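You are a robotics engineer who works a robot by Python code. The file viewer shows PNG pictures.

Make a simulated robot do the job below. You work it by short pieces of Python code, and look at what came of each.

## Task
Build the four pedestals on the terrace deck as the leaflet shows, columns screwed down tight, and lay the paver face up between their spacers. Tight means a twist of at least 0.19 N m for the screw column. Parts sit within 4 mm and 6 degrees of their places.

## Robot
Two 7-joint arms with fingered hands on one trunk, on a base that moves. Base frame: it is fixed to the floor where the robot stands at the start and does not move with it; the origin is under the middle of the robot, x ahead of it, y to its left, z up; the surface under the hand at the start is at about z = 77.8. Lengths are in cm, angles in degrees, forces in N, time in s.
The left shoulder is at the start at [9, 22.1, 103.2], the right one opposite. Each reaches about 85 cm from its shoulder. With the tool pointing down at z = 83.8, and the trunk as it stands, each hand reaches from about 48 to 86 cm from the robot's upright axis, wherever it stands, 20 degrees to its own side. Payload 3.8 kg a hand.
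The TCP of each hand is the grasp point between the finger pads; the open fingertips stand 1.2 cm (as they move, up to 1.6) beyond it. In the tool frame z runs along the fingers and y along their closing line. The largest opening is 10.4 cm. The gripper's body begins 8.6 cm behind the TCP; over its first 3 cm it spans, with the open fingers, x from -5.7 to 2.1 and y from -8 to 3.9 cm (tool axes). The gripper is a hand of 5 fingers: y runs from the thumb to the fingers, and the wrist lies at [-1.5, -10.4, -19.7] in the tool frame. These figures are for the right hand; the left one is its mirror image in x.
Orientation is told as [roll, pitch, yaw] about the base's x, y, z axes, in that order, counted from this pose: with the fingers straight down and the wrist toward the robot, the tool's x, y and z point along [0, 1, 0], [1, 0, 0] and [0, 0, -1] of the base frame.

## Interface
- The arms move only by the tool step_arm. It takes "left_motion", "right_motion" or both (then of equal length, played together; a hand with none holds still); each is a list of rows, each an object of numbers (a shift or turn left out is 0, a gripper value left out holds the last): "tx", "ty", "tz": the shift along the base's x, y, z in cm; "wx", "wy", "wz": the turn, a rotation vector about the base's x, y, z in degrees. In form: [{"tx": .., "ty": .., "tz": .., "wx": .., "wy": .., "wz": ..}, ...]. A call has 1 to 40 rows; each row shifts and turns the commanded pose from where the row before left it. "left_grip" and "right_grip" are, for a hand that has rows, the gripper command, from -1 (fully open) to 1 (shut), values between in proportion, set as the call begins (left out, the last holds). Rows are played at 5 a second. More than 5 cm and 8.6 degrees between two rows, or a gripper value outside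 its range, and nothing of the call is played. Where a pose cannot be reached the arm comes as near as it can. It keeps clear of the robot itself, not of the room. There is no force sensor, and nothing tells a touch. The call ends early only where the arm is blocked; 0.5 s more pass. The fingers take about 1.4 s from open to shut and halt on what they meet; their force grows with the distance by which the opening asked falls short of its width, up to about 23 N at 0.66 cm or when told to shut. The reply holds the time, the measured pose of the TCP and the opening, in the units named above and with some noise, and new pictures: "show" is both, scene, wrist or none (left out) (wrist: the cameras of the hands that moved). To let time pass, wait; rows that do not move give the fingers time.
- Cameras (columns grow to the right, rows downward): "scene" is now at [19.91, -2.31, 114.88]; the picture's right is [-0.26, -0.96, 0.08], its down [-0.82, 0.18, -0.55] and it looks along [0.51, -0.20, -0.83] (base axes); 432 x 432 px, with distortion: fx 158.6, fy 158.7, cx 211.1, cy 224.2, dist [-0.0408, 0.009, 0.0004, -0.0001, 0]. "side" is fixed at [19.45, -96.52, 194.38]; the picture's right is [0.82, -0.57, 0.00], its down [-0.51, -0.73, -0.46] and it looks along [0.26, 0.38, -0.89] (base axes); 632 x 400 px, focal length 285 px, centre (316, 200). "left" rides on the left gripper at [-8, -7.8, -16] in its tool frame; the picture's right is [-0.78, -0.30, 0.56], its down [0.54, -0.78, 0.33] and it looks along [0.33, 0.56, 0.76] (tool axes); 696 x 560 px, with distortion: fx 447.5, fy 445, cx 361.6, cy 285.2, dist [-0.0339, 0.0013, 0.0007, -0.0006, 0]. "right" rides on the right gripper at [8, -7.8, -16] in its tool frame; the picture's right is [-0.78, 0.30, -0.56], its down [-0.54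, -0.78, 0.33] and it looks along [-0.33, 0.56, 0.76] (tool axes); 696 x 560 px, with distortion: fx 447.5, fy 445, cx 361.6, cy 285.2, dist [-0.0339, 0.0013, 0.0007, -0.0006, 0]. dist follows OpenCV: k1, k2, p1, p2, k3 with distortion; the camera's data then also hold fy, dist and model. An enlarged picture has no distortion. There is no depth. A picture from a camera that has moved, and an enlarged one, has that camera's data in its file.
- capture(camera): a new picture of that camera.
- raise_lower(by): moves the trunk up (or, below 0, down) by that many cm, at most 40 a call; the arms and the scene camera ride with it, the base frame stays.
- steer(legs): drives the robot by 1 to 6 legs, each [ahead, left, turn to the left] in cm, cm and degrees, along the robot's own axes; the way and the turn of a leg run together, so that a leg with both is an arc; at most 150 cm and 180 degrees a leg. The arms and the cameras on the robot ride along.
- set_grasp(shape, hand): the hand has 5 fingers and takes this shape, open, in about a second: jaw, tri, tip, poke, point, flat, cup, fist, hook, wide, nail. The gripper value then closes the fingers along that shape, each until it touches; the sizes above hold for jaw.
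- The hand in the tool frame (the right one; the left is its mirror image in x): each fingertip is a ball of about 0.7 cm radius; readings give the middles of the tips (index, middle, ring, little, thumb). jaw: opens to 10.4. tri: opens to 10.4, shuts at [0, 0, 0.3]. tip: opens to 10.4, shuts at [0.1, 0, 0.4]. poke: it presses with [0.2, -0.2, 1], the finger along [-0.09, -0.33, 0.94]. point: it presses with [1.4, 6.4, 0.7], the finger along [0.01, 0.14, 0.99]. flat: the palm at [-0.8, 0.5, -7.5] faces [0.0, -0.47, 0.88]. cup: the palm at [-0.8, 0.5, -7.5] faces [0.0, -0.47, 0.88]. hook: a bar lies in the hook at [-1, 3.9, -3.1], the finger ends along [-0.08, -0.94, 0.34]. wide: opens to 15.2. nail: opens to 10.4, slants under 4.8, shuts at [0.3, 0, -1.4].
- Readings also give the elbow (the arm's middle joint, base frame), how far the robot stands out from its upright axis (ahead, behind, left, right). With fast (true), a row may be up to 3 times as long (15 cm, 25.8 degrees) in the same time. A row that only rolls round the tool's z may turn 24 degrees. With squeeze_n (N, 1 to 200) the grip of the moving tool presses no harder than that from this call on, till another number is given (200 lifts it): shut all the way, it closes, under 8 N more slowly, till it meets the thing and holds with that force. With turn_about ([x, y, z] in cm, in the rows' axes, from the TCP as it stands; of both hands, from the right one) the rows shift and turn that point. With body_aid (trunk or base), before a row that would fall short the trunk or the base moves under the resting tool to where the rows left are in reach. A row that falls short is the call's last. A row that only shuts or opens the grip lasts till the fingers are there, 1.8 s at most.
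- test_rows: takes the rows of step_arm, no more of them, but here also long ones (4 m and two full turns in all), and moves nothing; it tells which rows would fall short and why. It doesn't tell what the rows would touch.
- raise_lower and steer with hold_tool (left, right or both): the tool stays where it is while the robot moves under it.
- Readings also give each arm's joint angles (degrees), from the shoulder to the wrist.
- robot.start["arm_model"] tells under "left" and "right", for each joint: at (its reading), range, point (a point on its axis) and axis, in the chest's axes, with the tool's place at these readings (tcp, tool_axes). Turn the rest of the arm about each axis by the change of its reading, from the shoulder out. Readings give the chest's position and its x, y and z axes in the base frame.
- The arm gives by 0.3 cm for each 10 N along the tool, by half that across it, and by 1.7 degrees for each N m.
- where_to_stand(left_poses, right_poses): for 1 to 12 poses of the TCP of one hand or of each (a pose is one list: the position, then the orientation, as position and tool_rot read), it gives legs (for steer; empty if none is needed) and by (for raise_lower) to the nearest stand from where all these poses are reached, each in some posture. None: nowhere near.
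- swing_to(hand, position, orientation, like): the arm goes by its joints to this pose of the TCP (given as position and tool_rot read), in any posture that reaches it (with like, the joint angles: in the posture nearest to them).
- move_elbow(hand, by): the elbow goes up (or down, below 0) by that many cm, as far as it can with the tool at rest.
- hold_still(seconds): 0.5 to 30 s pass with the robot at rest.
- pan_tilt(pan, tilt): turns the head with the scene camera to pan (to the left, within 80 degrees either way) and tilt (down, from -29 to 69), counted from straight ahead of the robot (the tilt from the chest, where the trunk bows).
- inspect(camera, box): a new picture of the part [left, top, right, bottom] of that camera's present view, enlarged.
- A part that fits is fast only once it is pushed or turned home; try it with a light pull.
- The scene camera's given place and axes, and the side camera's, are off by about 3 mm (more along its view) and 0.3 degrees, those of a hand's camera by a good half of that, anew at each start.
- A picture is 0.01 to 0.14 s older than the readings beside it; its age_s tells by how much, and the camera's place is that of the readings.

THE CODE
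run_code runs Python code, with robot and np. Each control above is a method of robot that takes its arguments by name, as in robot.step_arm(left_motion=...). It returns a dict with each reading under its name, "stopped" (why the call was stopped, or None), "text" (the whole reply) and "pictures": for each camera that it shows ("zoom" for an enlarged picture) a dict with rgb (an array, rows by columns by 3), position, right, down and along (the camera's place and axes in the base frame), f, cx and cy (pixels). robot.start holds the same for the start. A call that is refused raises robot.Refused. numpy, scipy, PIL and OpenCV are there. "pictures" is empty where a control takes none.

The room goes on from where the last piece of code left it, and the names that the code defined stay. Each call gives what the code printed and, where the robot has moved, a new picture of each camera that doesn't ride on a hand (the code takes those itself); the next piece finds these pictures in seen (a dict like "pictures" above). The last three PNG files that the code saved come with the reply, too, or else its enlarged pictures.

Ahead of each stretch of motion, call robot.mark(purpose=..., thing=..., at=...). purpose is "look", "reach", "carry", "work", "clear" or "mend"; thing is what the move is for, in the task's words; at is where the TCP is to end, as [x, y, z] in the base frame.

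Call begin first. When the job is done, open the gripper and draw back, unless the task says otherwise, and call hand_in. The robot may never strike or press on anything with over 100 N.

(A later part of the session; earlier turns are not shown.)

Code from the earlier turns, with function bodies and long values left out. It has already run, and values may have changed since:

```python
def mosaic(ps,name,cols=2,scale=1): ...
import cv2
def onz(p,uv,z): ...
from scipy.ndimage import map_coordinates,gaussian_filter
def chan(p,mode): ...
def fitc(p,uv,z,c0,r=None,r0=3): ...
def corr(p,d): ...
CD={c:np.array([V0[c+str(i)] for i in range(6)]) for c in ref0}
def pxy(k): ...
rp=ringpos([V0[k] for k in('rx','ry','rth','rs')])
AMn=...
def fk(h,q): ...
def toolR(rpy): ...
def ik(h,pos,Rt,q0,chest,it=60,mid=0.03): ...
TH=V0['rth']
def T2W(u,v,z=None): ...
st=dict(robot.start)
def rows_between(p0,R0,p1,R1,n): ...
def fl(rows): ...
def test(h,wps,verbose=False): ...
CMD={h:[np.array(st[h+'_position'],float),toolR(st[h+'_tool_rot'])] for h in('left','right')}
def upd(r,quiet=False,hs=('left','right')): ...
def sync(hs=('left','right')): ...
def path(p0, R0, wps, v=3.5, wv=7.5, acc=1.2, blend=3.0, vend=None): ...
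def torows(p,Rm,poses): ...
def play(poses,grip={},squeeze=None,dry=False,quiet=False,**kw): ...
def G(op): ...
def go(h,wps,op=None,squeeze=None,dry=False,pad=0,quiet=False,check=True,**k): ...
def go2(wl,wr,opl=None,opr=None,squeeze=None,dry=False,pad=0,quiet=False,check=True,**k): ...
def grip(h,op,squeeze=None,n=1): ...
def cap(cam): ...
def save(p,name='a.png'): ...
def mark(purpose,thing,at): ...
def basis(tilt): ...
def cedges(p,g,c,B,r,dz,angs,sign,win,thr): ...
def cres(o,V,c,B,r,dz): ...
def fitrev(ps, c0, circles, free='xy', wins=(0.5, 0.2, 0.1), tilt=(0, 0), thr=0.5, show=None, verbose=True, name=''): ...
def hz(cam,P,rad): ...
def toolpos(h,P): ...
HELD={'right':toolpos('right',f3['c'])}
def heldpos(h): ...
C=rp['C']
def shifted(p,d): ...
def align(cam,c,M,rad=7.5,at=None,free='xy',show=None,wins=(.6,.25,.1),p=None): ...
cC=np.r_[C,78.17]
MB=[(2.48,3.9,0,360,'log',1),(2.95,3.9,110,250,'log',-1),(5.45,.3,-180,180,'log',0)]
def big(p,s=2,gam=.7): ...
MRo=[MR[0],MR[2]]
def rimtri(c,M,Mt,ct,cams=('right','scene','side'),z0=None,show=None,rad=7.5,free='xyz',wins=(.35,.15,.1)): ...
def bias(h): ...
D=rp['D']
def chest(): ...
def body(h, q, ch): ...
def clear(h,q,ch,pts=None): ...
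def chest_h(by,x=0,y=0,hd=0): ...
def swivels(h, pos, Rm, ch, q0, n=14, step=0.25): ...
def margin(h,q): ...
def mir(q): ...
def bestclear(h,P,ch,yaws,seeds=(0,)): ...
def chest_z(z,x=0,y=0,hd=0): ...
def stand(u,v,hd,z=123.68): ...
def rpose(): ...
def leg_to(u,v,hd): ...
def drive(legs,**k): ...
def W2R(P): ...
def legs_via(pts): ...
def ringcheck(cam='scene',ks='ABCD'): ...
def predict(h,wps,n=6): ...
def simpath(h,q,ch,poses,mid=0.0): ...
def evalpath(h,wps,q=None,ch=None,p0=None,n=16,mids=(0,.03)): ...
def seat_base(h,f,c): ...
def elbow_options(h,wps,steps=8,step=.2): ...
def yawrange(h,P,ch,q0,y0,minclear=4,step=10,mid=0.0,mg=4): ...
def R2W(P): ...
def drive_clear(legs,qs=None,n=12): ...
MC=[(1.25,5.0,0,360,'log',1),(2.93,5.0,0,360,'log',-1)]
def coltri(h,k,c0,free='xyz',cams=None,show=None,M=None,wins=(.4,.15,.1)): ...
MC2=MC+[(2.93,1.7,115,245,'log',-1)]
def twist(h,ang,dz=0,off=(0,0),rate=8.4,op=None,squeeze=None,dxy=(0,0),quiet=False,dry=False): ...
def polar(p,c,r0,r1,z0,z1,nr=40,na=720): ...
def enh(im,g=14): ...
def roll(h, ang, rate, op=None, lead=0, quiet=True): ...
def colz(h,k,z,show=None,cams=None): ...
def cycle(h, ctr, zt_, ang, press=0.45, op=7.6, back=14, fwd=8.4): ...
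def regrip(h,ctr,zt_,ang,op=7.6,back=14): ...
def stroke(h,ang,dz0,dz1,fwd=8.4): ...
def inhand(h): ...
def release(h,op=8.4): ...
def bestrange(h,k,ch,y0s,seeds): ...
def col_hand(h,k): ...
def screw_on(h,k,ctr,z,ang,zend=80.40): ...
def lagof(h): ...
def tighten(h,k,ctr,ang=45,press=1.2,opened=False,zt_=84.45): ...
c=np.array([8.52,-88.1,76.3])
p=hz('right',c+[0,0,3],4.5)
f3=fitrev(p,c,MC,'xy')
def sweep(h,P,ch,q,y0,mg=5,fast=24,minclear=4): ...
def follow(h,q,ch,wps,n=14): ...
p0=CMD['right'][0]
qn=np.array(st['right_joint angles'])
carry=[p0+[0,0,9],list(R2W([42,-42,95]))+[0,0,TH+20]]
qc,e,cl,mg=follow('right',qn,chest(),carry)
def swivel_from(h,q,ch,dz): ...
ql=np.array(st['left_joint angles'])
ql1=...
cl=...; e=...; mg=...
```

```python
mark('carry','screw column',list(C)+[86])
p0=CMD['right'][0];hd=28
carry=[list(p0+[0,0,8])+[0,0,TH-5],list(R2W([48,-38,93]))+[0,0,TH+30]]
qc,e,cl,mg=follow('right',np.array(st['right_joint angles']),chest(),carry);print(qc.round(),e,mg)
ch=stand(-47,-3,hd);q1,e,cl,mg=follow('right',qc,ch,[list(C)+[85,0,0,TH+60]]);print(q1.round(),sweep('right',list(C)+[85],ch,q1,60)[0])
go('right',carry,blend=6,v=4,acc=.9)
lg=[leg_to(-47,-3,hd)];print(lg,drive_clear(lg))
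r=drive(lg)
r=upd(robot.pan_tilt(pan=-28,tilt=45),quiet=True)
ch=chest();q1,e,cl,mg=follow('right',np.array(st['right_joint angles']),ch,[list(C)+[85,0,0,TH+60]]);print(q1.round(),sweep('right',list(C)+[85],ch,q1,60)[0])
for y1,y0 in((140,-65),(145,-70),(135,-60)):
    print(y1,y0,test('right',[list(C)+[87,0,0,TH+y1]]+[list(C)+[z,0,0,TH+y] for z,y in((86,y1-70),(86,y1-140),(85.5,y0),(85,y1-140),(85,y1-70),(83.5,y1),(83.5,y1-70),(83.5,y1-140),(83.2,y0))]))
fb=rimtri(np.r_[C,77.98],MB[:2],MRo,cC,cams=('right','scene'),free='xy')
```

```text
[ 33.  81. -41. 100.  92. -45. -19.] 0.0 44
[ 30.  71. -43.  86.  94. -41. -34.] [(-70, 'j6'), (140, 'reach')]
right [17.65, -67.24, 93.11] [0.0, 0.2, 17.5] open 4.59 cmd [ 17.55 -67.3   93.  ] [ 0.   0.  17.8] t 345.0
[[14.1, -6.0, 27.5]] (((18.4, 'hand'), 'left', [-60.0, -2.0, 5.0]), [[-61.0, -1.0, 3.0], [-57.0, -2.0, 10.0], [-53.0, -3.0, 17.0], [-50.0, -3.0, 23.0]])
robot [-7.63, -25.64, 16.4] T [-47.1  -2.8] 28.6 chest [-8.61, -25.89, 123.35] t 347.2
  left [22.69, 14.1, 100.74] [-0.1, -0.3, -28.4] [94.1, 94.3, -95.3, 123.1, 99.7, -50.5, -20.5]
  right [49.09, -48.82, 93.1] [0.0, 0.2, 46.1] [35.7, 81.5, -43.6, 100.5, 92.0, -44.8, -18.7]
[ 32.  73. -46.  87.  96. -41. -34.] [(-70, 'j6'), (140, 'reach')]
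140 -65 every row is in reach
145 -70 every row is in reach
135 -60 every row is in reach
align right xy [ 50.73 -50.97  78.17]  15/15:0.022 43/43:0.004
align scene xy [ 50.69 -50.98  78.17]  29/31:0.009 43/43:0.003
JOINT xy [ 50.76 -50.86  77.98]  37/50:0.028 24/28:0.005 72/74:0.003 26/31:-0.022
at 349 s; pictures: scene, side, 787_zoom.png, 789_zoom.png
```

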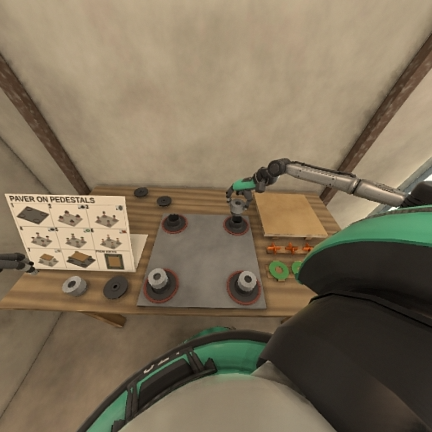

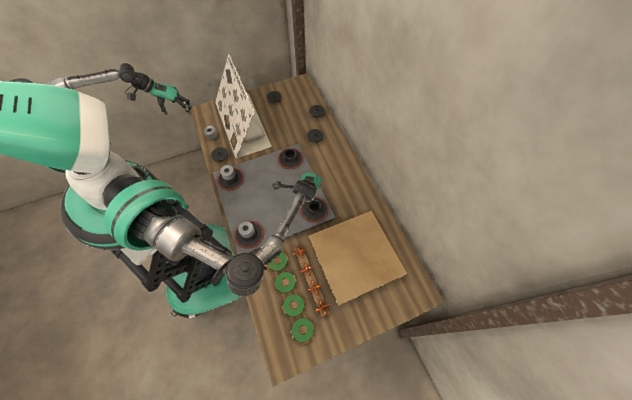

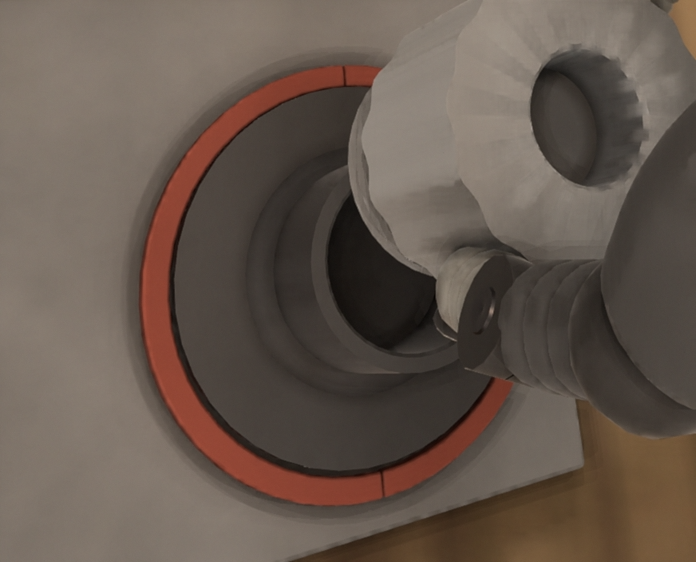

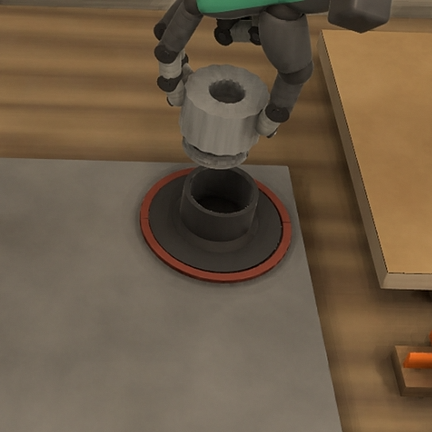

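```python
y=TH+138;o=toolR([0,0,y])@HELD['right'];bc=np.array([50.74,-50.85])
go('right',[[bc[0]-o[0],bc[1]-o[1],88.5,0,0,y-20],[bc[0]-o[0],bc[1]-o[1],86.95,0,0,y]],wv=8.3,blend=3)
f,f2,fb=col_hand('right','C')
ims=[];fj=coltri('right','C',heldpos('right'),cams=('right','scene'),show=ims);fj2=fitrev(fj['ps'],fj['c'],MC2,'xyzt',wins=(.2,.1))
mosaic(ims,'a.png');print(st['right_joint angles'])
```

```text
right [50.73, -50.82, 86.9] [0.0, -0.3, 125.4] open 4.52 cmd [ 50.89 -50.9   86.95] [  0.    0.  125.8] t 351.4
align right xy [ 50.88 -51.06  78.17]  14/19:0.033 43/43:0.005
column xy [ 50.75 -50.4   82.68]  79/85:-0.010 30/47:-0.025
with tilt xyt [ 50.61 -50.48  82.68] [-0.9  1.6] 78/83:0.001 34/50:-0.011 20/27:-0.009
base xy [ 50.73 -50.85  77.98]  67/71:0.014 30/30:0.004
align right xy [ 50.88 -51.06  78.17]  16/21:0.032 42/43:0.006
align scene xy [ 50.7  -50.99  78.17]  28/30:0.010 43/43:0.004
JOINT xyz [ 50.72 -50.52  82.85]  72/84:-0.021 23/41:-0.027 40/46:0.003 19/25:-0.016
 xyzt [ 50.68 -50.66  82.84] [-1.6  0.5] 77/84:-0.009 27/46:-0.022 11/24:-0.042 41/45:0.006 17/23:-0.013 24/27:-0.022
[60.9, 43.8, -49.0, 38.7, 94.8, -101.5, -119.8]
at 351 s; pictures: scene, side, a.png
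```

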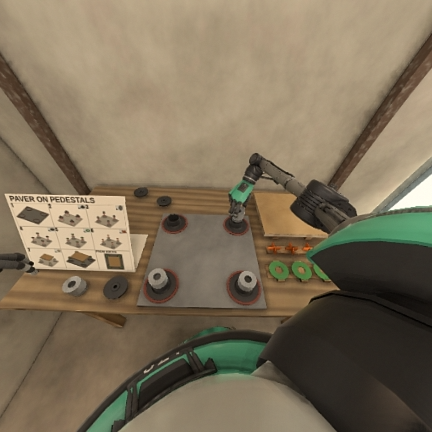

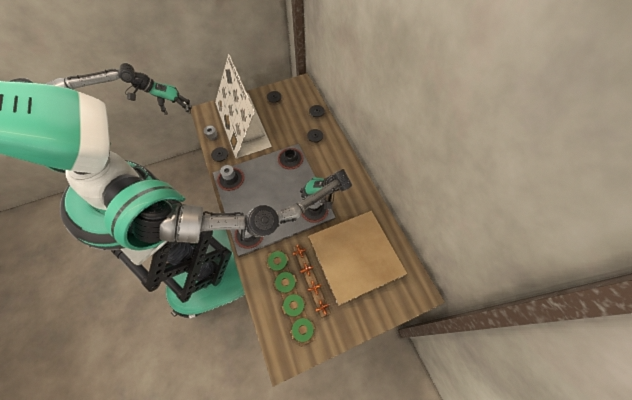

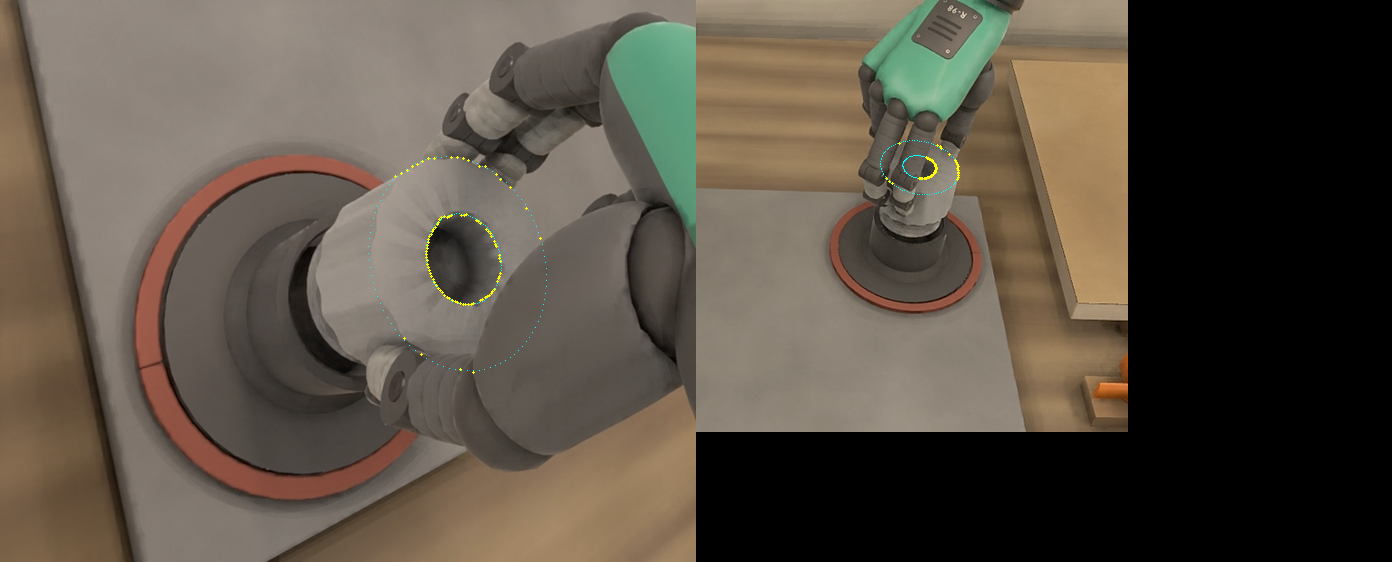

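```python
d=np.array([.05,-.28]);p0=CMD['right'][0]
go('right',[p0+[d[0],d[1],-.3],p0+[d[0],d[1],-1.3]],v=.6,acc=.4,blend=.15)
mark('work','screw column',list(C)+[85.5])
twist('right',-205,-.2,(0,.15),dxy=(-.08,.08))
ims=[];f=colz('right','C',81.75,ims);print(toolpos('right',f['c']),st['right_joint angles'])
mosaic([ims[0],big(hz('scene',np.r_[C,82],4),2)[150:710,80:776]],'a.png')
```

```text
right [50.84, -51.11, 86.03] [0.0, -0.2, 125.3] open 4.52 cmd [ 50.94 -51.18  85.65] [  0.    0.  125.8] t 352.5
right [50.92, -50.83, 85.77] [0.1, -0.3, -78.9] open 4.53 cmd [ 50.74 -50.83  85.45] [  0.    0.  -79.2] t 358.1
column xyz [ 50.56 -50.88  81.74]  68/78:-0.008 36/53:-0.009 67/67:-0.002 11/18:-0.027 20/23:-0.000 16/18:-0.010
[-0.37241824 -0.04002878  4.02500786] [39.4, 43.9, -40.6, 85.2, 20.0, -108.5, 113.1]
at 358 s; pictures: scene, side, a.png
```

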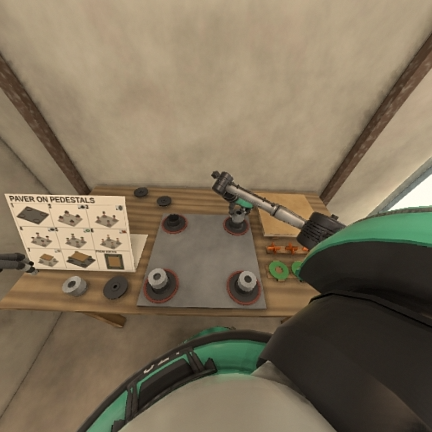

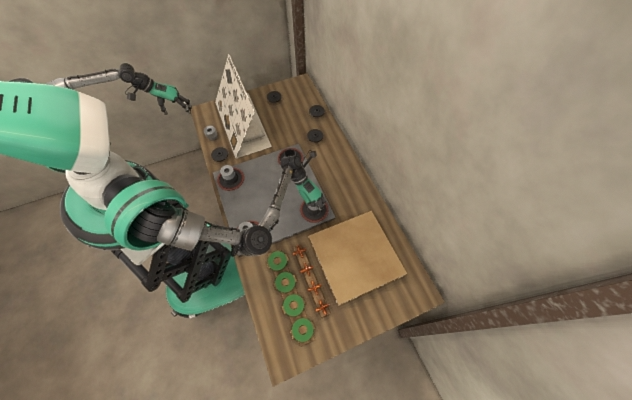

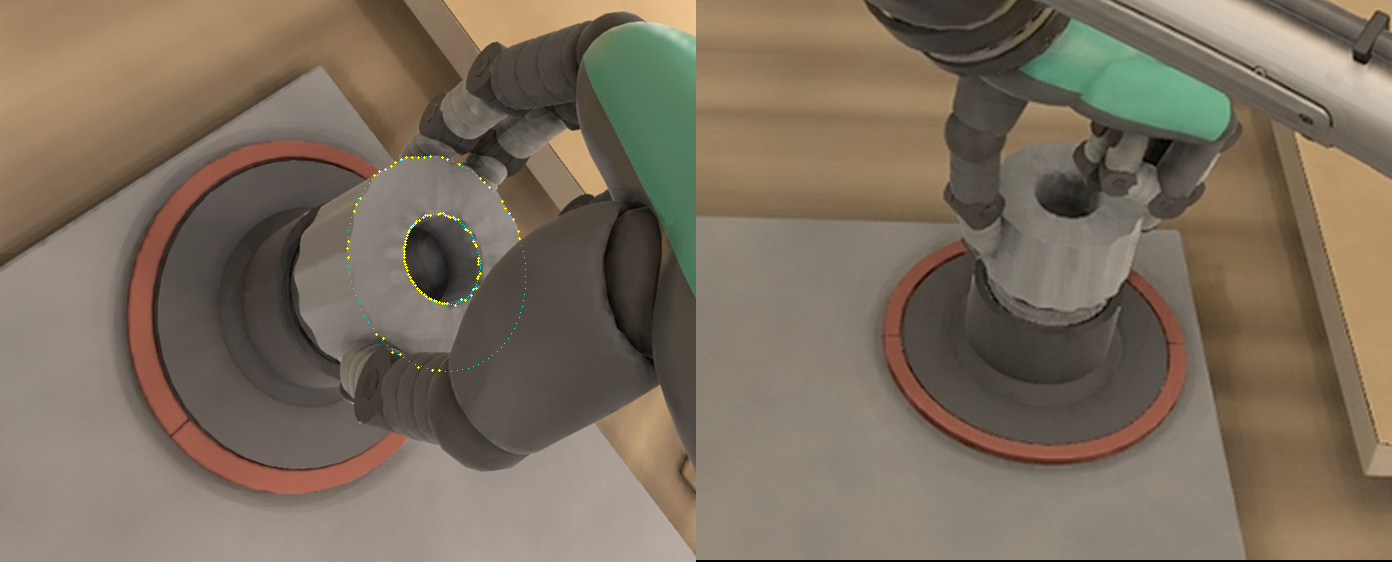

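```python
def screw_on(h,k,ctr,z,ang,n):
    for i in range(n):
        regrip(h,ctr,z+4.1,ang);stroke(h,ang,.35,ang/900)
        z=max(z-ang/900,80.38)
        f=colz(h,k,z)
        if abs(f['c'][2]-z)>.2: print('height off the plan');return False
    return True
ctr=np.array([50.74,-50.94])
if screw_on('right','C',ctr,81.74,205,6):
    a_,b_=tighten('right','C',ctr,ang=60,press=1.05)
    f=colz('right','C',80.38);print(st['right_joint angles'])
```

```text
right [50.78, -51.09, 85.39] [0.3, 0.0, -79.3] open 4.52 cmd [ 50.74 -50.94  85.26] [  0.    0.  -79.2] t 371.5
   press 0.13 lag -0.1 [[0.97, 3.13, 0.54], [-0.96, 3.07, 0.37], [0.11, -3.36, 0.23]]
column xyz [ 50.6  -50.9   81.48]  54/82:0.011 28/44:-0.030 67/69:-0.015 11/21:0.005 13/16:0.012 13/18:0.002
right [50.87, -51.18, 85.22] [0.3, -0.1, -78.9] open 4.49 cmd [ 50.74 -50.94  85.03] [  0.    0.  -79.2] t 384.9
   press 0.19 lag 0.3 [[0.93, 2.93, 0.4], [-0.92, 2.99, 0.42], [0.11, -3.48, 0.32]]
column xyz [ 50.55 -50.92  81.27]  65/81:-0.005 32/53:-0.025 64/65:-0.013 13/22:-0.026 9/15:0.010 17/25:-0.012
right [50.93, -51.04, 85.03] [0.1, -0.2, -78.9] open 4.59 cmd [ 50.74 -50.94  84.81] [  0.    0.  -79.2] t 397.3
   press 0.22 lag 0.3 [[0.91, 3.12, 0.42], [-0.91, 3.05, 0.4], [0.04, -3.4, 0.38]]
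column xyz [ 50.56 -50.92  81.03]  59/87:0.000 33/54:-0.025 65/70:-0.010 13/22:0.012 13/20:0.008 19/25:0.001
right [50.71, -51.05, 84.72] [-0.1, -0.2, -78.8] open 4.52 cmd [ 50.74 -50.94  84.58] [  0.    0.  -79.2] t 409.8
   press 0.14 lag 0.4 [[0.93, 3.07, 0.45], [-0.99, 2.96, 0.38], [-0.02, -3.4, 0.33]]
column xyz [ 50.56 -50.88  80.82]  68/77:-0.012 33/56:-0.008 67/72:-0.010 13/21:0.000 9/12:0.002 17/30:0.006
right [50.72, -51.0, 84.46] [0.3, 0.0, -78.5] open 4.52 cmd [ 50.74 -50.94  84.35] [  0.    0.  -79.2] t 423.2
   press 0.11 lag 0.7 [[0.9, 3.24, 0.36], [-0.88, 3.25, 0.44], [0.14, -3.31, 0.25]]
column xyz [ 50.58 -50.93  80.61]  70/81:-0.004 30/48:-0.009 58/61:-0.004 14/22:-0.016 10/12:-0.013 12/19:-0.000
right [50.72, -50.98, 84.22] [0.2, -0.1, -77.9] open 4.43 cmd [ 50.74 -50.94  84.12] [  0.    0.  -79.2] t 436.8
   press 0.1 lag 1.3 [[1.01, 3.12, 0.43], [-0.79, 3.12, 0.46], [-0.09, -3.3, 0.28]]
column xyz [ 50.58 -50.88  80.36]  71/81:-0.002 29/55:-0.007 64/65:-0.005 14/23:0.007 6/7:-0.031 22/28:0.001
gripped: lag 0.5 z bias -0.26 [-0.2, -0.1, -18.7]
pressed: lag 0.5 give 0.95 [0.1, -0.5, -18.7] [50.76, -50.74, 84.09]
right [50.77, -50.86, 83.96] [0.5, -0.2, -78.0] open 4.58 cmd [ 50.74 -50.94  83.3 ] [  0.    0.  -79.2] t 446.5
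   press 0.66 lag 1.2 [[1.0, 3.12, 0.44], [-0.94, 3.15, 0.25], [0.03, -3.39, 0.29]]
twist give 0.7 press give 0.92
column xyz [ 50.73 -50.82  80.33]  51/79:0.001 31/47:-0.026 61/69:-0.007 10/20:0.016 3/4:-0.026 13/21:0.022
[39.6, 44.8, -44.0, 83.7, 21.5, -104.7, 114.9]
at 447 s; pictures: scene, side, a.png
```

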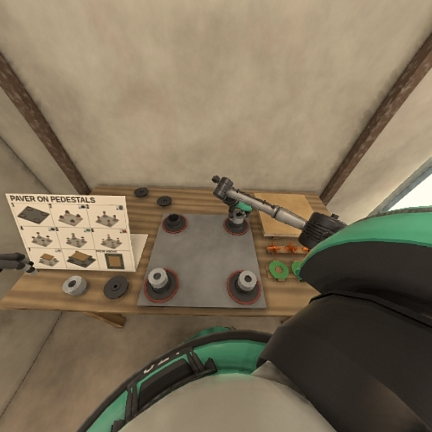

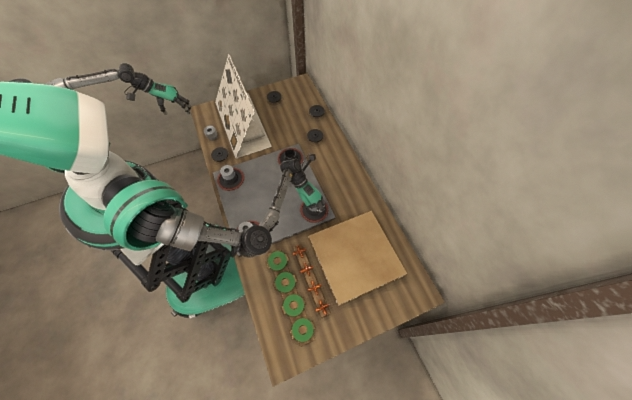

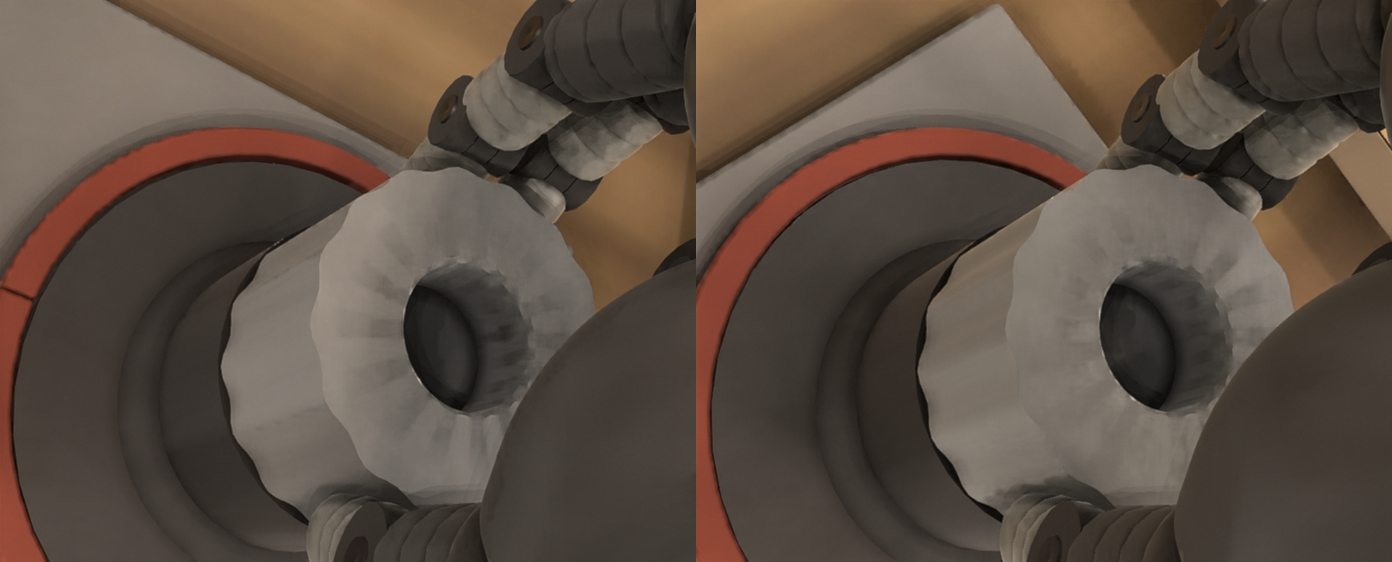

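```python
def enh2(p,g=22):
    x=np.log(p['rgb'].astype(float).mean(2)+4);m=(p['rgb'].mean(2)<100)&((p['rgb'][...,0].astype(int)-p['rgb'][...,1])<18);m=cv2.erode(m.astype(np.uint8),np.ones((7,7))).astype(float)
    lo=gaussian_filter(x*m,22)/(gaussian_filter(m,22)+1e-6);hi=gaussian_filter(x*m,2.5)/(gaussian_filter(m,2.5)+1e-6)
    return (np.clip(128+(hi-lo)*128*g,0,255)*m).astype(np.uint8)[...,None].repeat(3,2)
mosaic([enh2(a_),enh2(b_)],'a.png')
```

```text
at 447 s; pictures: a.png
```

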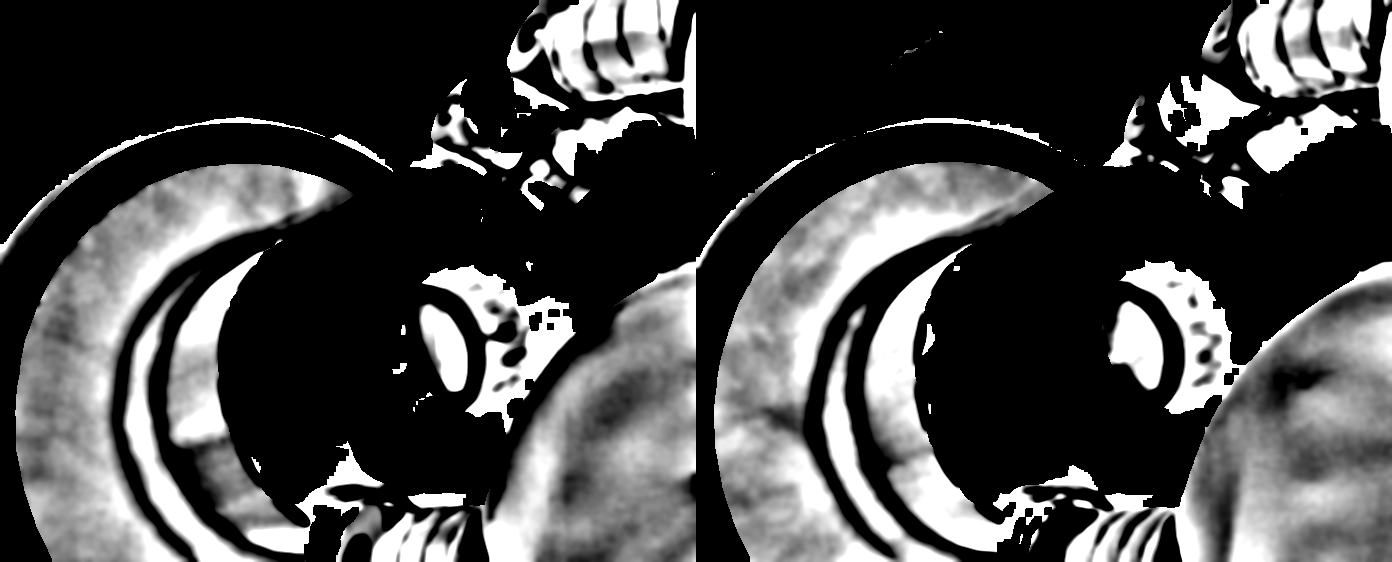

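```python
def polyphase(p,c,r=5.45,z=78.3,Ns=range(20,73),win=.12,sign=-1,arc=(100,260),mode='log',show=False):
    g=gaussian_filter(chan(p,mode),1.0);d=np.array(c[:2])-p['position'][:2];az=np.degrees(np.arctan2(d[1],d[0]))
    cc=np.r_[c[:2],z];ang=az+np.arange(arc[0],arc[1],.4)
    for w in(win*2,win*.6):
        uv=cedges(p,g,cc,np.eye(3),r,0,ang,sign,w,.5);xy,r,ok,res=fitc(p,uv,z,cc,None,r);cc[:2]=xy
    Q=onz(p,uv,z)[:,:2]-xy;a=np.arctan2(Q[:,1],Q[:,0]);a=np.unwrap(a);ok=abs(res)<.05
    e=res[ok]-np.polyval(np.polyfit(a[ok],res[ok],5),a[ok]);a=a[ok];e=np.clip(e,-.02,.02)
    S={N:(e*np.exp(1j*N*a)).mean()*2 for N in Ns};top=sorted(S,key=lambda N:-abs(S[N]))[:4]
    return S,top,len(a),np.degrees(a[[0,-1]]).round()
for p in(a_,b_):
    q=align('right',cC,MRo,p=corr(p,CD['right']),wins=(.5,.2,.1))
    S,top,n,rg_=polyphase(q,C);print(n,rg_,[(N,round(abs(S[N]),4),round(np.degrees(np.angle(S[N]))/N,2)) for N in top])
```

```text
align right xy [ 50.88 -50.9   78.17]  16/18:-0.003 11/11:-0.001
230 [ 36. 127.] [(40, np.float64(0.0057), np.float64(-4.21)), (39, np.float64(0.0052), np.float64(2.89)), (41, np.float64(0.005), np.float64(-2.21)), (38, np.float64(0.0038), np.float64(0.9))]
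align right xy [ 51.   -50.91  78.17]  11/14:-0.003 12/12:-0.000
230 [-23.  68.] [(40, np.float64(0.0045), np.float64(2.4)), (41, np.float64(0.0041), np.float64(2.88)), (39, np.float64(0.0039), np.float64(1.86)), (42, np.float64(0.0029), np.float64(3.31))]
at 447 s; pictures: none, as the robot has not moved
```

```python
def basephase(h,k):
    ct=np.r_[rp[k],78.17];p=hz(h,ct,6.8);f=fitrev(p,ct,MRo,'xy',verbose=False);q=shifted(p,ct-f['c'])
    S,top,n,rg_=polyphase(q,rp[k],arc=(90,250));S2,top2,_,_=polyphase(q,rp[k],r=6.25,z=78.17,sign=-1,mode='warm',arc=(90,250))
    print('flange',top[:2],round(abs(S[40]),4),round(np.degrees(np.angle(S[40]))/40,2),'| ring',top2[:2],round(np.degrees(np.angle(S2[top2[0]]))/top2[0],2),'yaw',st[h+'_tool_rot'][2])
basephase('right','C');basephase('right','C')
stroke('right',4,0,0,fwd=3)
basephase('right','C');basephase('right','C')
```

```text
flange [40, 41] 0.0047 2.18 | ring [48, 49] 2.73 yaw -78.0
flange [40, 41] 0.0047 2.21 | ring [48, 49] 2.74 yaw -78.0
right [50.76, -50.9, 83.95] [0.4, -0.1, -81.8] open 4.58 cmd [ 50.74 -50.94  83.3 ] [  0.    0.  -83.2] t 447.6
   press 0.65 lag 1.4 [[1.0, 3.12, 0.44], [-0.93, 3.1, 0.3], [0.03, -3.39, 0.29]]
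flange [40, 41] 0.0051 -1.52 | ring [48, 47] 2.54 yaw -81.8
flange [40, 41] 0.0051 -1.51 | ring [48, 47] 2.57 yaw -81.8
at 448 s; pictures: scene, side, 905_zoom.png, 909_zoom.png, 911_zoom.png
```

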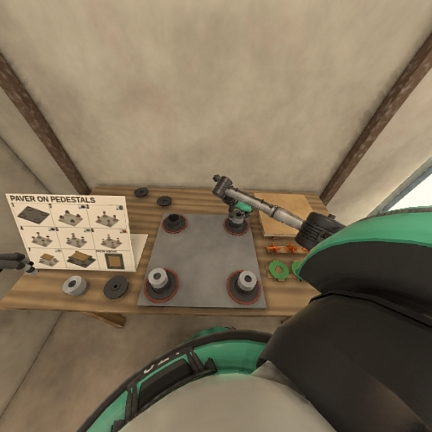

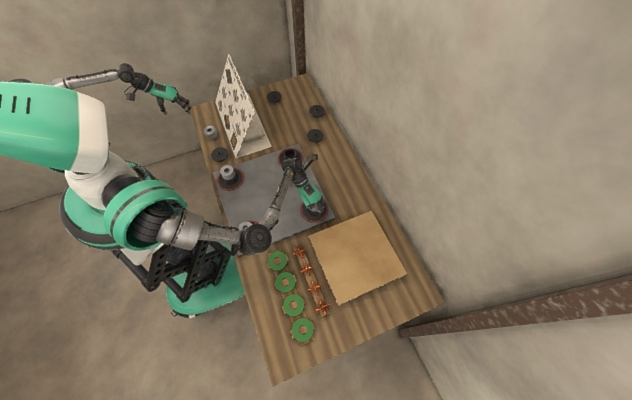

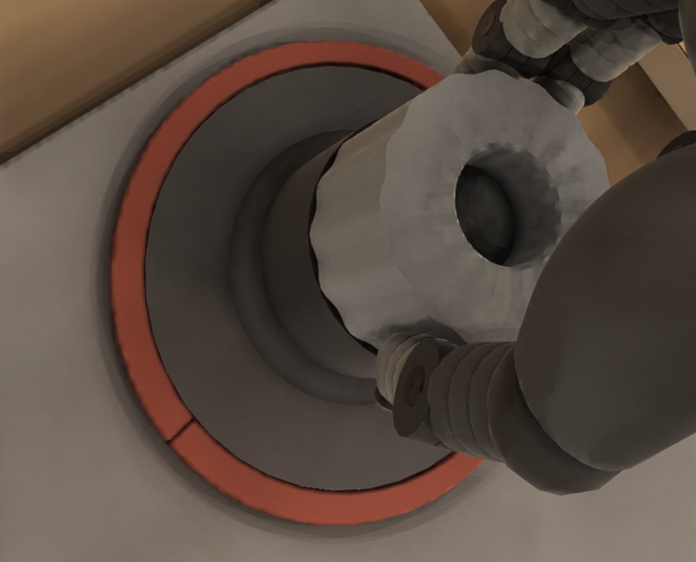

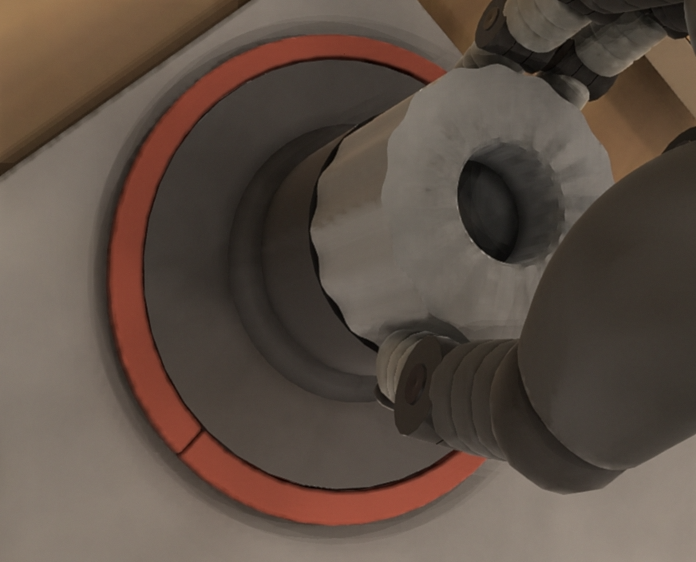

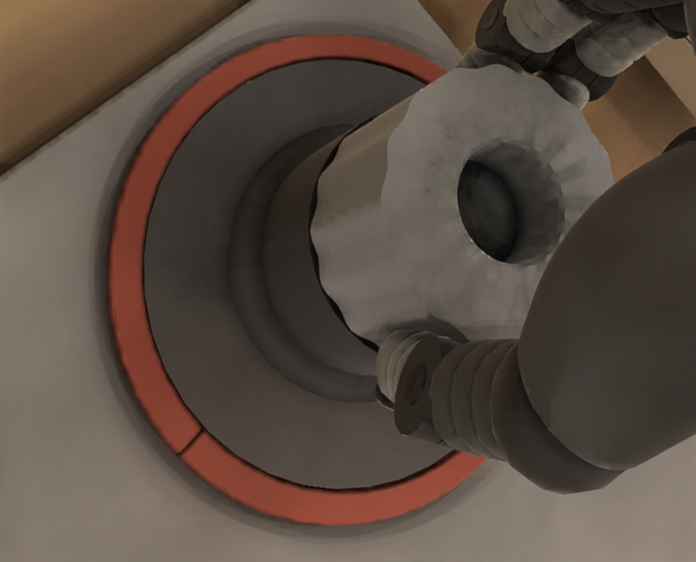

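```python
mark('clear','screw column',list(C)+[92])
release('right');basephase('right','C');sync()
p0=CMD['right'][0];c=np.array([31.8,15.33,76.3])
mark('reach','screw column',[c[0],c[1],80.5])
wr=[p0+[0,0,7],list(R2W([40,-34,99]))+[0,0,TH+28+25]]
yl=TH+15
wl=[[c[0]-1,c[1],91,0,0,yl],[c[0],c[1],85.3,0,0,yl]]
print(evalpath('right',wr),evalpath('left',wl+[[c[0],c[1],80.4]]))
go2(wl,wr,opl=8.4,blend=5,v=4)
ims=[];p=hz('left',c+[0,0,3],4.5)
f1=fitrev(p,c,MC,'xy',show=ims);f2=fitrev(p,f1['c'],MC,'xyz')
f=colz('right','C',80.35,cams=('scene','side'));fitrev(f['ps'],f['c'],MC2,'xyzt')
mosaic(ims+[big(hz('scene',np.r_[C,82],4),2)[150:710,80:776]],'a.png');print(st['left_joint angles'],st['right_joint angles'])
```

```text
right [50.7, -51.0, 83.66] [-0.2, 0.2, -82.4] open 8.08 cmd [ 50.74 -50.94  83.95] [  0.    0.  -83.2] t 448.8
   wrist sprang back by 0.6
flange [40, 41] 0.0047 -2.47 | ring [48, 47] 2.83 yaw -82.4
[((27.9, 'wrist'), 'at', [51.0, -51.0, 88.0], 'err', np.float64(0.0), 'end elbow', [9.0, -74.0, 130.0], (34.7, 'hand'), 'marg', 1), ((27.9, 'wrist'), 'at', [51.0, -51.0, 88.0], 'err', np.float64(0.0), 'end elbow', [9.0, -74.0, 130.0], (34.7, 'hand'), 'marg', 1)] [((3.2, 'hand'), 'at', [32.0, 15.0, 80.0], 'err', np.float64(0.0), 'end elbow', [-5.0, 25.0, 118.0], (3.2, 'hand'), 'marg', 21), ((3.2, 'hand'), 'at', [32.0, 15.0, 80.0], 'err', np.float64(0.0), 'end elbow', [-7.0, 24.0, 115.0], (3.2, 'hand'), 'marg', 21)]
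left [31.77, 15.14, 85.27] [-0.2, -0.2, 2.6] open 8.43 cmd [31.8  15.33 85.3 ] [0.  0.  2.8] t 453.5
right [40.31, -46.88, 99.23] [0.2, -0.4, 40.8] open 8.14 cmd [ 40.31 -46.96  99.  ] [ 0.   0.  40.8] t 453.5
 xy [31.85 15.25 76.3 ]  72/81:-0.005 56/79:-0.009
 xyz [31.89 15.29 76.21]  76/84:0.000 52/82:0.001
column xyz [ 50.72 -50.83  80.34]  88/88:-0.005 63/67:-0.000 90/90:-0.017 66/79:-0.012
 xyzt [ 50.7  -50.86  80.34] [-0.3  0.4] 84/84:-0.004 69/72:-0.006 27/31:-0.015 90/90:-0.014 71/82:-0.008 21/30:-0.037
[81.1, 70.7, -105.6, 106.6, 49.5, -33.9, 44.7] [28.1, 106.9, -39.2, 126.2, 93.1, -32.6, 2.8]
at 454 s; pictures: scene, side, a.png
```

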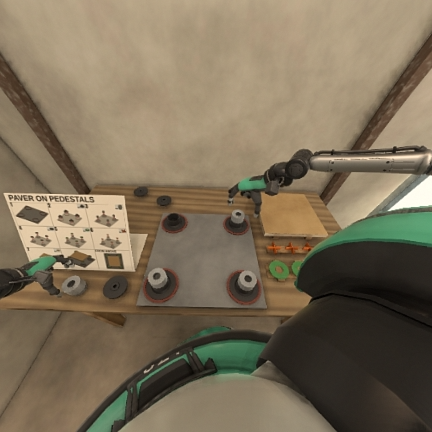

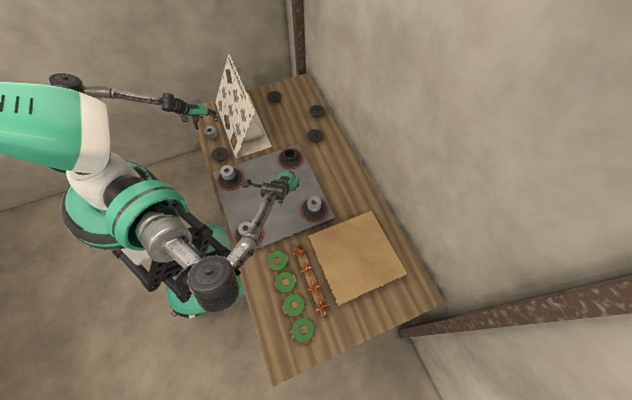

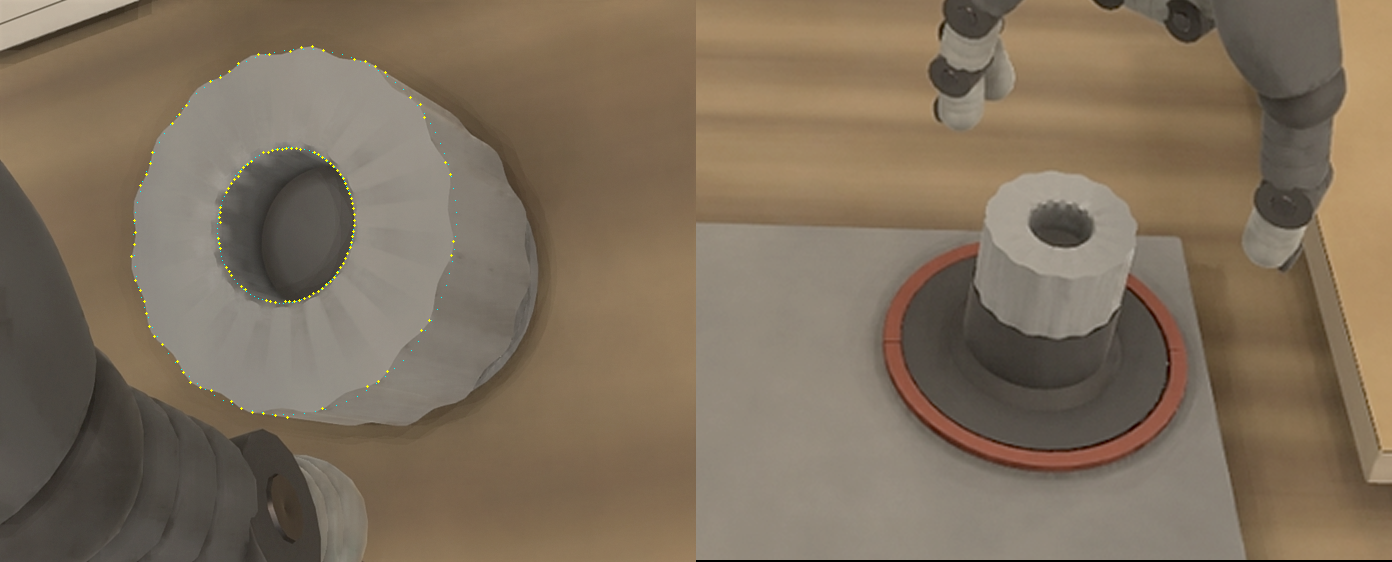

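```python
c=np.array([31.86,15.27,76.3])
go('left',[np.r_[c[:2],80.5]-bias('left')*[.5,.5,0]])
grip('left',0,squeeze=200)
p=hz('left',c+[0,0,3],4.5);f3=fitrev(p,c,MC,'xy');HELD['left']=toolpos('left',f3['c']);print(HELD)
p0=CMD['left'][0]
carry=[p0+[0,0,9],list(R2W([45,30,96]))+[0,0,TH+28+15]]
qc,e,cl,mg=follow('left',np.array(st['left_joint angles']),chest(),carry);print(qc.round(),e,cl,mg)
for u,v,hd in[(-48.3,-20,-37),(-48.3,-16,-40),(-48.3,-18,-45),(-48.3,-12,-42)]:
    ch=stand(u,v,hd)
    q1,e,cl,mg=follow('left',qc,ch,[list(T2W(5,3))+[94,0,0,TH+30],list(D)+[91,0,0,TH+70],list(D)+[85,0,0,TH+70]])
    r_,Q=sweep('left',list(D)+[84.3],ch,q1,70)
    print(u,v,hd,e,cl,q1.round(),r_,Q[1].round(),drive_clear(legs_via([(-49.5,-10,-5),(u,v,hd)]),{'left':qc})[0])
    print('   h4',[(y,)+follow('left',Q[-1],ch,[list(D)+[95,0,0,TH+10],list(T2W(-8,8))+[96,0,0,TH+20],pxy('h4')+[92,0,0,TH+y],pxy('h4')+[78,0,0,TH+y]],24)[1:] for y in(0,40,80)])
```

```text
left [31.81, 15.21, 80.39] [-0.2, -0.2, 2.6] open 8.43 cmd [31.88 15.36 80.5 ] [0.  0.  2.8] t 454.9
left [31.8, 15.22, 80.4] [-0.2, -0.2, 2.6] open 5.29 cmd [31.88 15.36 80.5 ] [0.  0.  2.8] t 456.6
 tips [[-0.89, 2.92, 0.33], [0.9, 3.16, 0.42], [2.5, -0.74, -5.63], [3.65, -0.81, -6.18], [0.02, -3.73, 0.34]]
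 xy [31.48 15.24 76.3 ]  67/82:-0.010 22/40:-0.034
{'right': array([0.09508059, 0.12597302, 4.21969381]), 'left': array([ 0.05119601, -0.3372054 ,  4.09869417])}
[ 89.  81. -98. 127.  46. -65.  72.] 0.0 (3.3, 'hand') 17
-48.3 -20 -37 0.0 (9.7, 'hand') [  84.   93. -113.   90.   53.  -72.  120.] [(0, 'fast'), (150, 'reach')] [  75.   64. -109.   35.  100.  -97.  156.] ((1.0, 'hand'), 'left', [-49.0, -8.0, 3.0])
   h4 [(0, np.float64(7.3), (1.1, 'hand'), 0), (40, np.float64(5.4), (2.1, 'hand'), 0), (80, np.float64(6.8), (4.3, 'hand'), 0)]
-48.3 -16 -40 0.0 (9.7, 'hand') [  84.   94. -113.   94.   53.  -75.  125.] [(0, 'leaf'), (160, 'j7')] [  74.   66. -109.   37.  107.  -99.  167.] ((1.0, 'hand'), 'left', [-49.0, -8.0, 3.0])
   h4 [(0, np.float64(7.1), (1.0, 'hand'), 0), (40, np.float64(7.0), (2.1, 'hand'), 0), (80, np.float64(7.6), (2.8, 'hand'), 0)]
-48.3 -18 -45 0.0 (9.8, 'hand') [  88.  105. -117.   95.   51.  -73.  122.] [(0, 'leaf'), (170, 'reach')] [  74.   71. -122.   30.  124.  -97.  166.] ((1.0, 'hand'), 'left', [-49.0, -8.0, 3.0])
   h4 [(0, np.float64(8.0), (-2.4, 'hand'), 0), (40, np.float64(8.0), (1.4, 'hand'), 0), (80, np.float64(9.4), (4.3, 'hand'), 0)]
-48.3 -12 -42 0.0 (9.7, 'hand') [  83.   93. -112.   96.   53.  -79.  129.] [(0, 'leaf'), (140, 'j7')] [  79.   73. -109.   57.   95.  -96.  165.] ((1.0, 'hand'), 'left', [-49.0, -8.0, 3.0])
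   h4 [(0, np.float64(10.7), (1.1, 'hand'), 0), (40, np.float64(10.8), (2.1, 'hand'), 0), (80, np.float64(7.9), (2.6, 'hand'), 0)]
at 457 s; pictures: scene, side, 931_zoom.png
```

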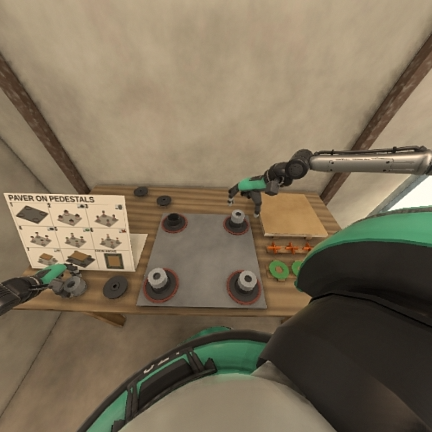

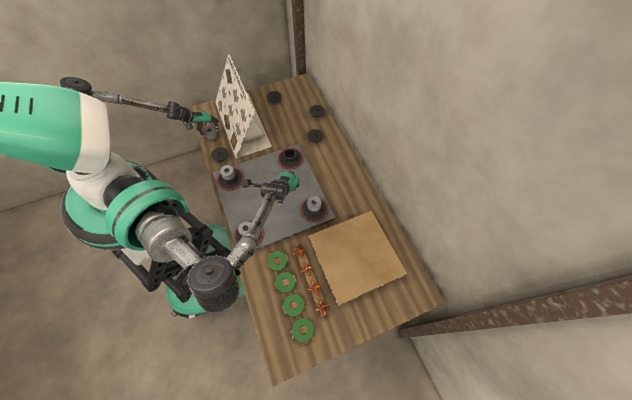

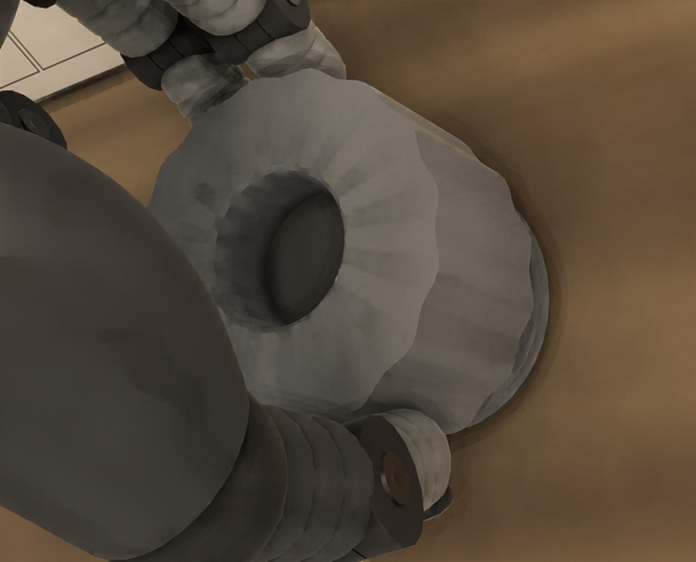

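```python
carry=[p0+[0,0,9],list(R2W([42,13,97]))+[0,0,TH+28]]
qc,e,cl,mg=follow('left',np.array(st['left_joint angles']),chest(),carry);print(qc.round(),e,cl,mg)
lg=legs_via([(-50,-10,-5),(-48.3,-17,-42)]);dc=drive_clear(lg,{'left':qc});print(lg,dc)
assert dc[0][0][0]>5
mark('carry','screw column',list(D)+[86])
go('left',carry,blend=6,v=4,acc=.9)
assert drive_clear(lg)[0][0][0]>4
r=drive(lg)
r=upd(robot.pan_tilt(pan=45,tilt=42),quiet=True)
ch=chest()
for y1 in(150,155):
    wps=[list(T2W(5,0))+[94,0,0,TH+30],list(D)+[90,0,0,TH+y1-40],list(D)+[87,0,0,TH+y1]]
    print(follow('left',np.array(st['left_joint angles']),ch,wps,24),test('left',wps+[list(D)+[z,0,0,TH+y] for z,y in((86,80),(85.5,5),(85,80),(83.5,y1),(83.5,80),(83.2,5))]))
```

```text
[ 88.  59. -97. 133.  43. -76.  82.] 0.0 (3.4, 'hand') 11
[[-4.3, -6.5, -33.6], [4.4, -5.8, -37.0]] (((8.0, 'hand'), 'left', [-47.0, -5.0, 20.0]), [[-47.0, -3.0, 26.0], [-48.0, -5.0, 17.0], [-48.0, -7.0, 9.0], [-49.0, -9.0, 1.0], [-50.0, -11.0, -8.0], [-49.0, -12.0, -17.0], [-48.0, -14.0, -27.0], [-48.0, -16.0, -36.0]])
left [28.89, -1.41, 97.02] [0.0, -0.1, 15.8] open 4.55 cmd [28.97 -1.31 97.  ] [ 0.   0.  15.8] t 459.6
robot [-11.84, -38.85, -54.8] T [-48.4 -16.6] -42.6 chest [-12.56, -38.18, 123.61] t 463.3
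  left [23.24, -65.68, 96.81] [0.1, -0.2, -54.8] [85.5, 58.5, -95.4, 133.0, 41.7, -76.2, 81.6]
  right [-16.15, -91.43, 99.33] [0.3, -0.5, -30.0] [27.5, 106.3, -39.6, 125.9, 92.2, -32.2, 3.1]
(array([  79.12420648,   77.2059654 , -107.39915615,   50.89711947,
         97.77517031,  -99.51398511,  163.85714888]), np.float64(0.9), (9.4, 'hand'), 1) left hand would fall short: row 1 (row 1: joint 4 at its end (1 is at the shoulder); short by 22.2 cm and 42.0 degrees; another posture of the arm reaches the last pose; with body_aid the robot looks for a place from which the rows are in reach)
(array([  78.12378041,   75.88490319, -107.03628021,   47.22481752,
        100.83754085, -100.33074562,  165.95515124]), np.float64(0.8), (9.5, 'hand'), 1) left hand would fall short: row 1 (row 1: joint 4 at its end (1 is at the shoulder); short by 22.2 cm and 42.0 degrees; another posture of the arm reaches the last pose; with body_aid the robot looks for a place from which the rows are in reach)
at 465 s; pictures: scene, side
```

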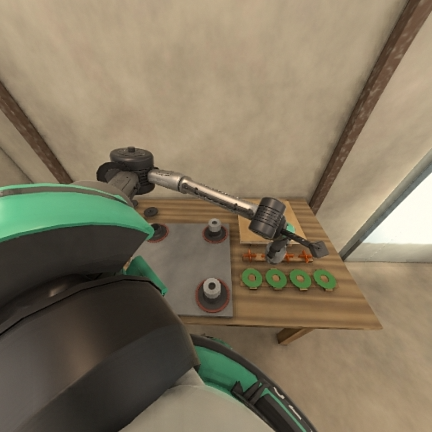

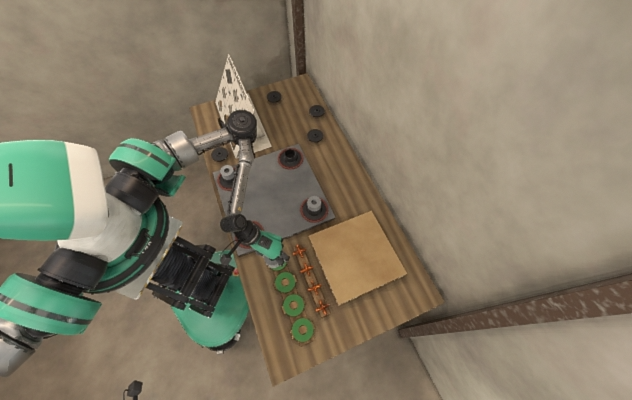

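```python
for y1 in(150,145):
    wps=[list(T2W(12,-20))+[95,0,0,TH-30],list(T2W(18,0))+[93,0,0,TH+15],list(D)+[90,0,0,TH+y1-50],list(D)+[87,0,0,TH+y1]]
    o=follow('left',np.array(st['left_joint angles']),ch,wps,30)
    print(o[0].round(),o[1:],sweep('left',list(D)+[84.3],ch,o[0],y1)[0],test('left',wps+[list(D)+[z,0,0,TH+y] for z,y in((86,80),(85.5,5),(85,80),(83.5,y1),(83.5,80),(83.2,5))]))
```

```text
[  78.   77. -106.   51.   97. -100.  164.] (np.float64(0.0), (9.4, 'hand'), 8) [(0, 'leaf'), (160, 'j7')] every row is in reach
[  79.   79. -106.   54.   94.  -99.  162.] (np.float64(0.0), (9.4, 'hand'), 10) [(5, 'leaf'), (155, 'j7')] every row is in reach
at 465 s; pictures: scene, side
```

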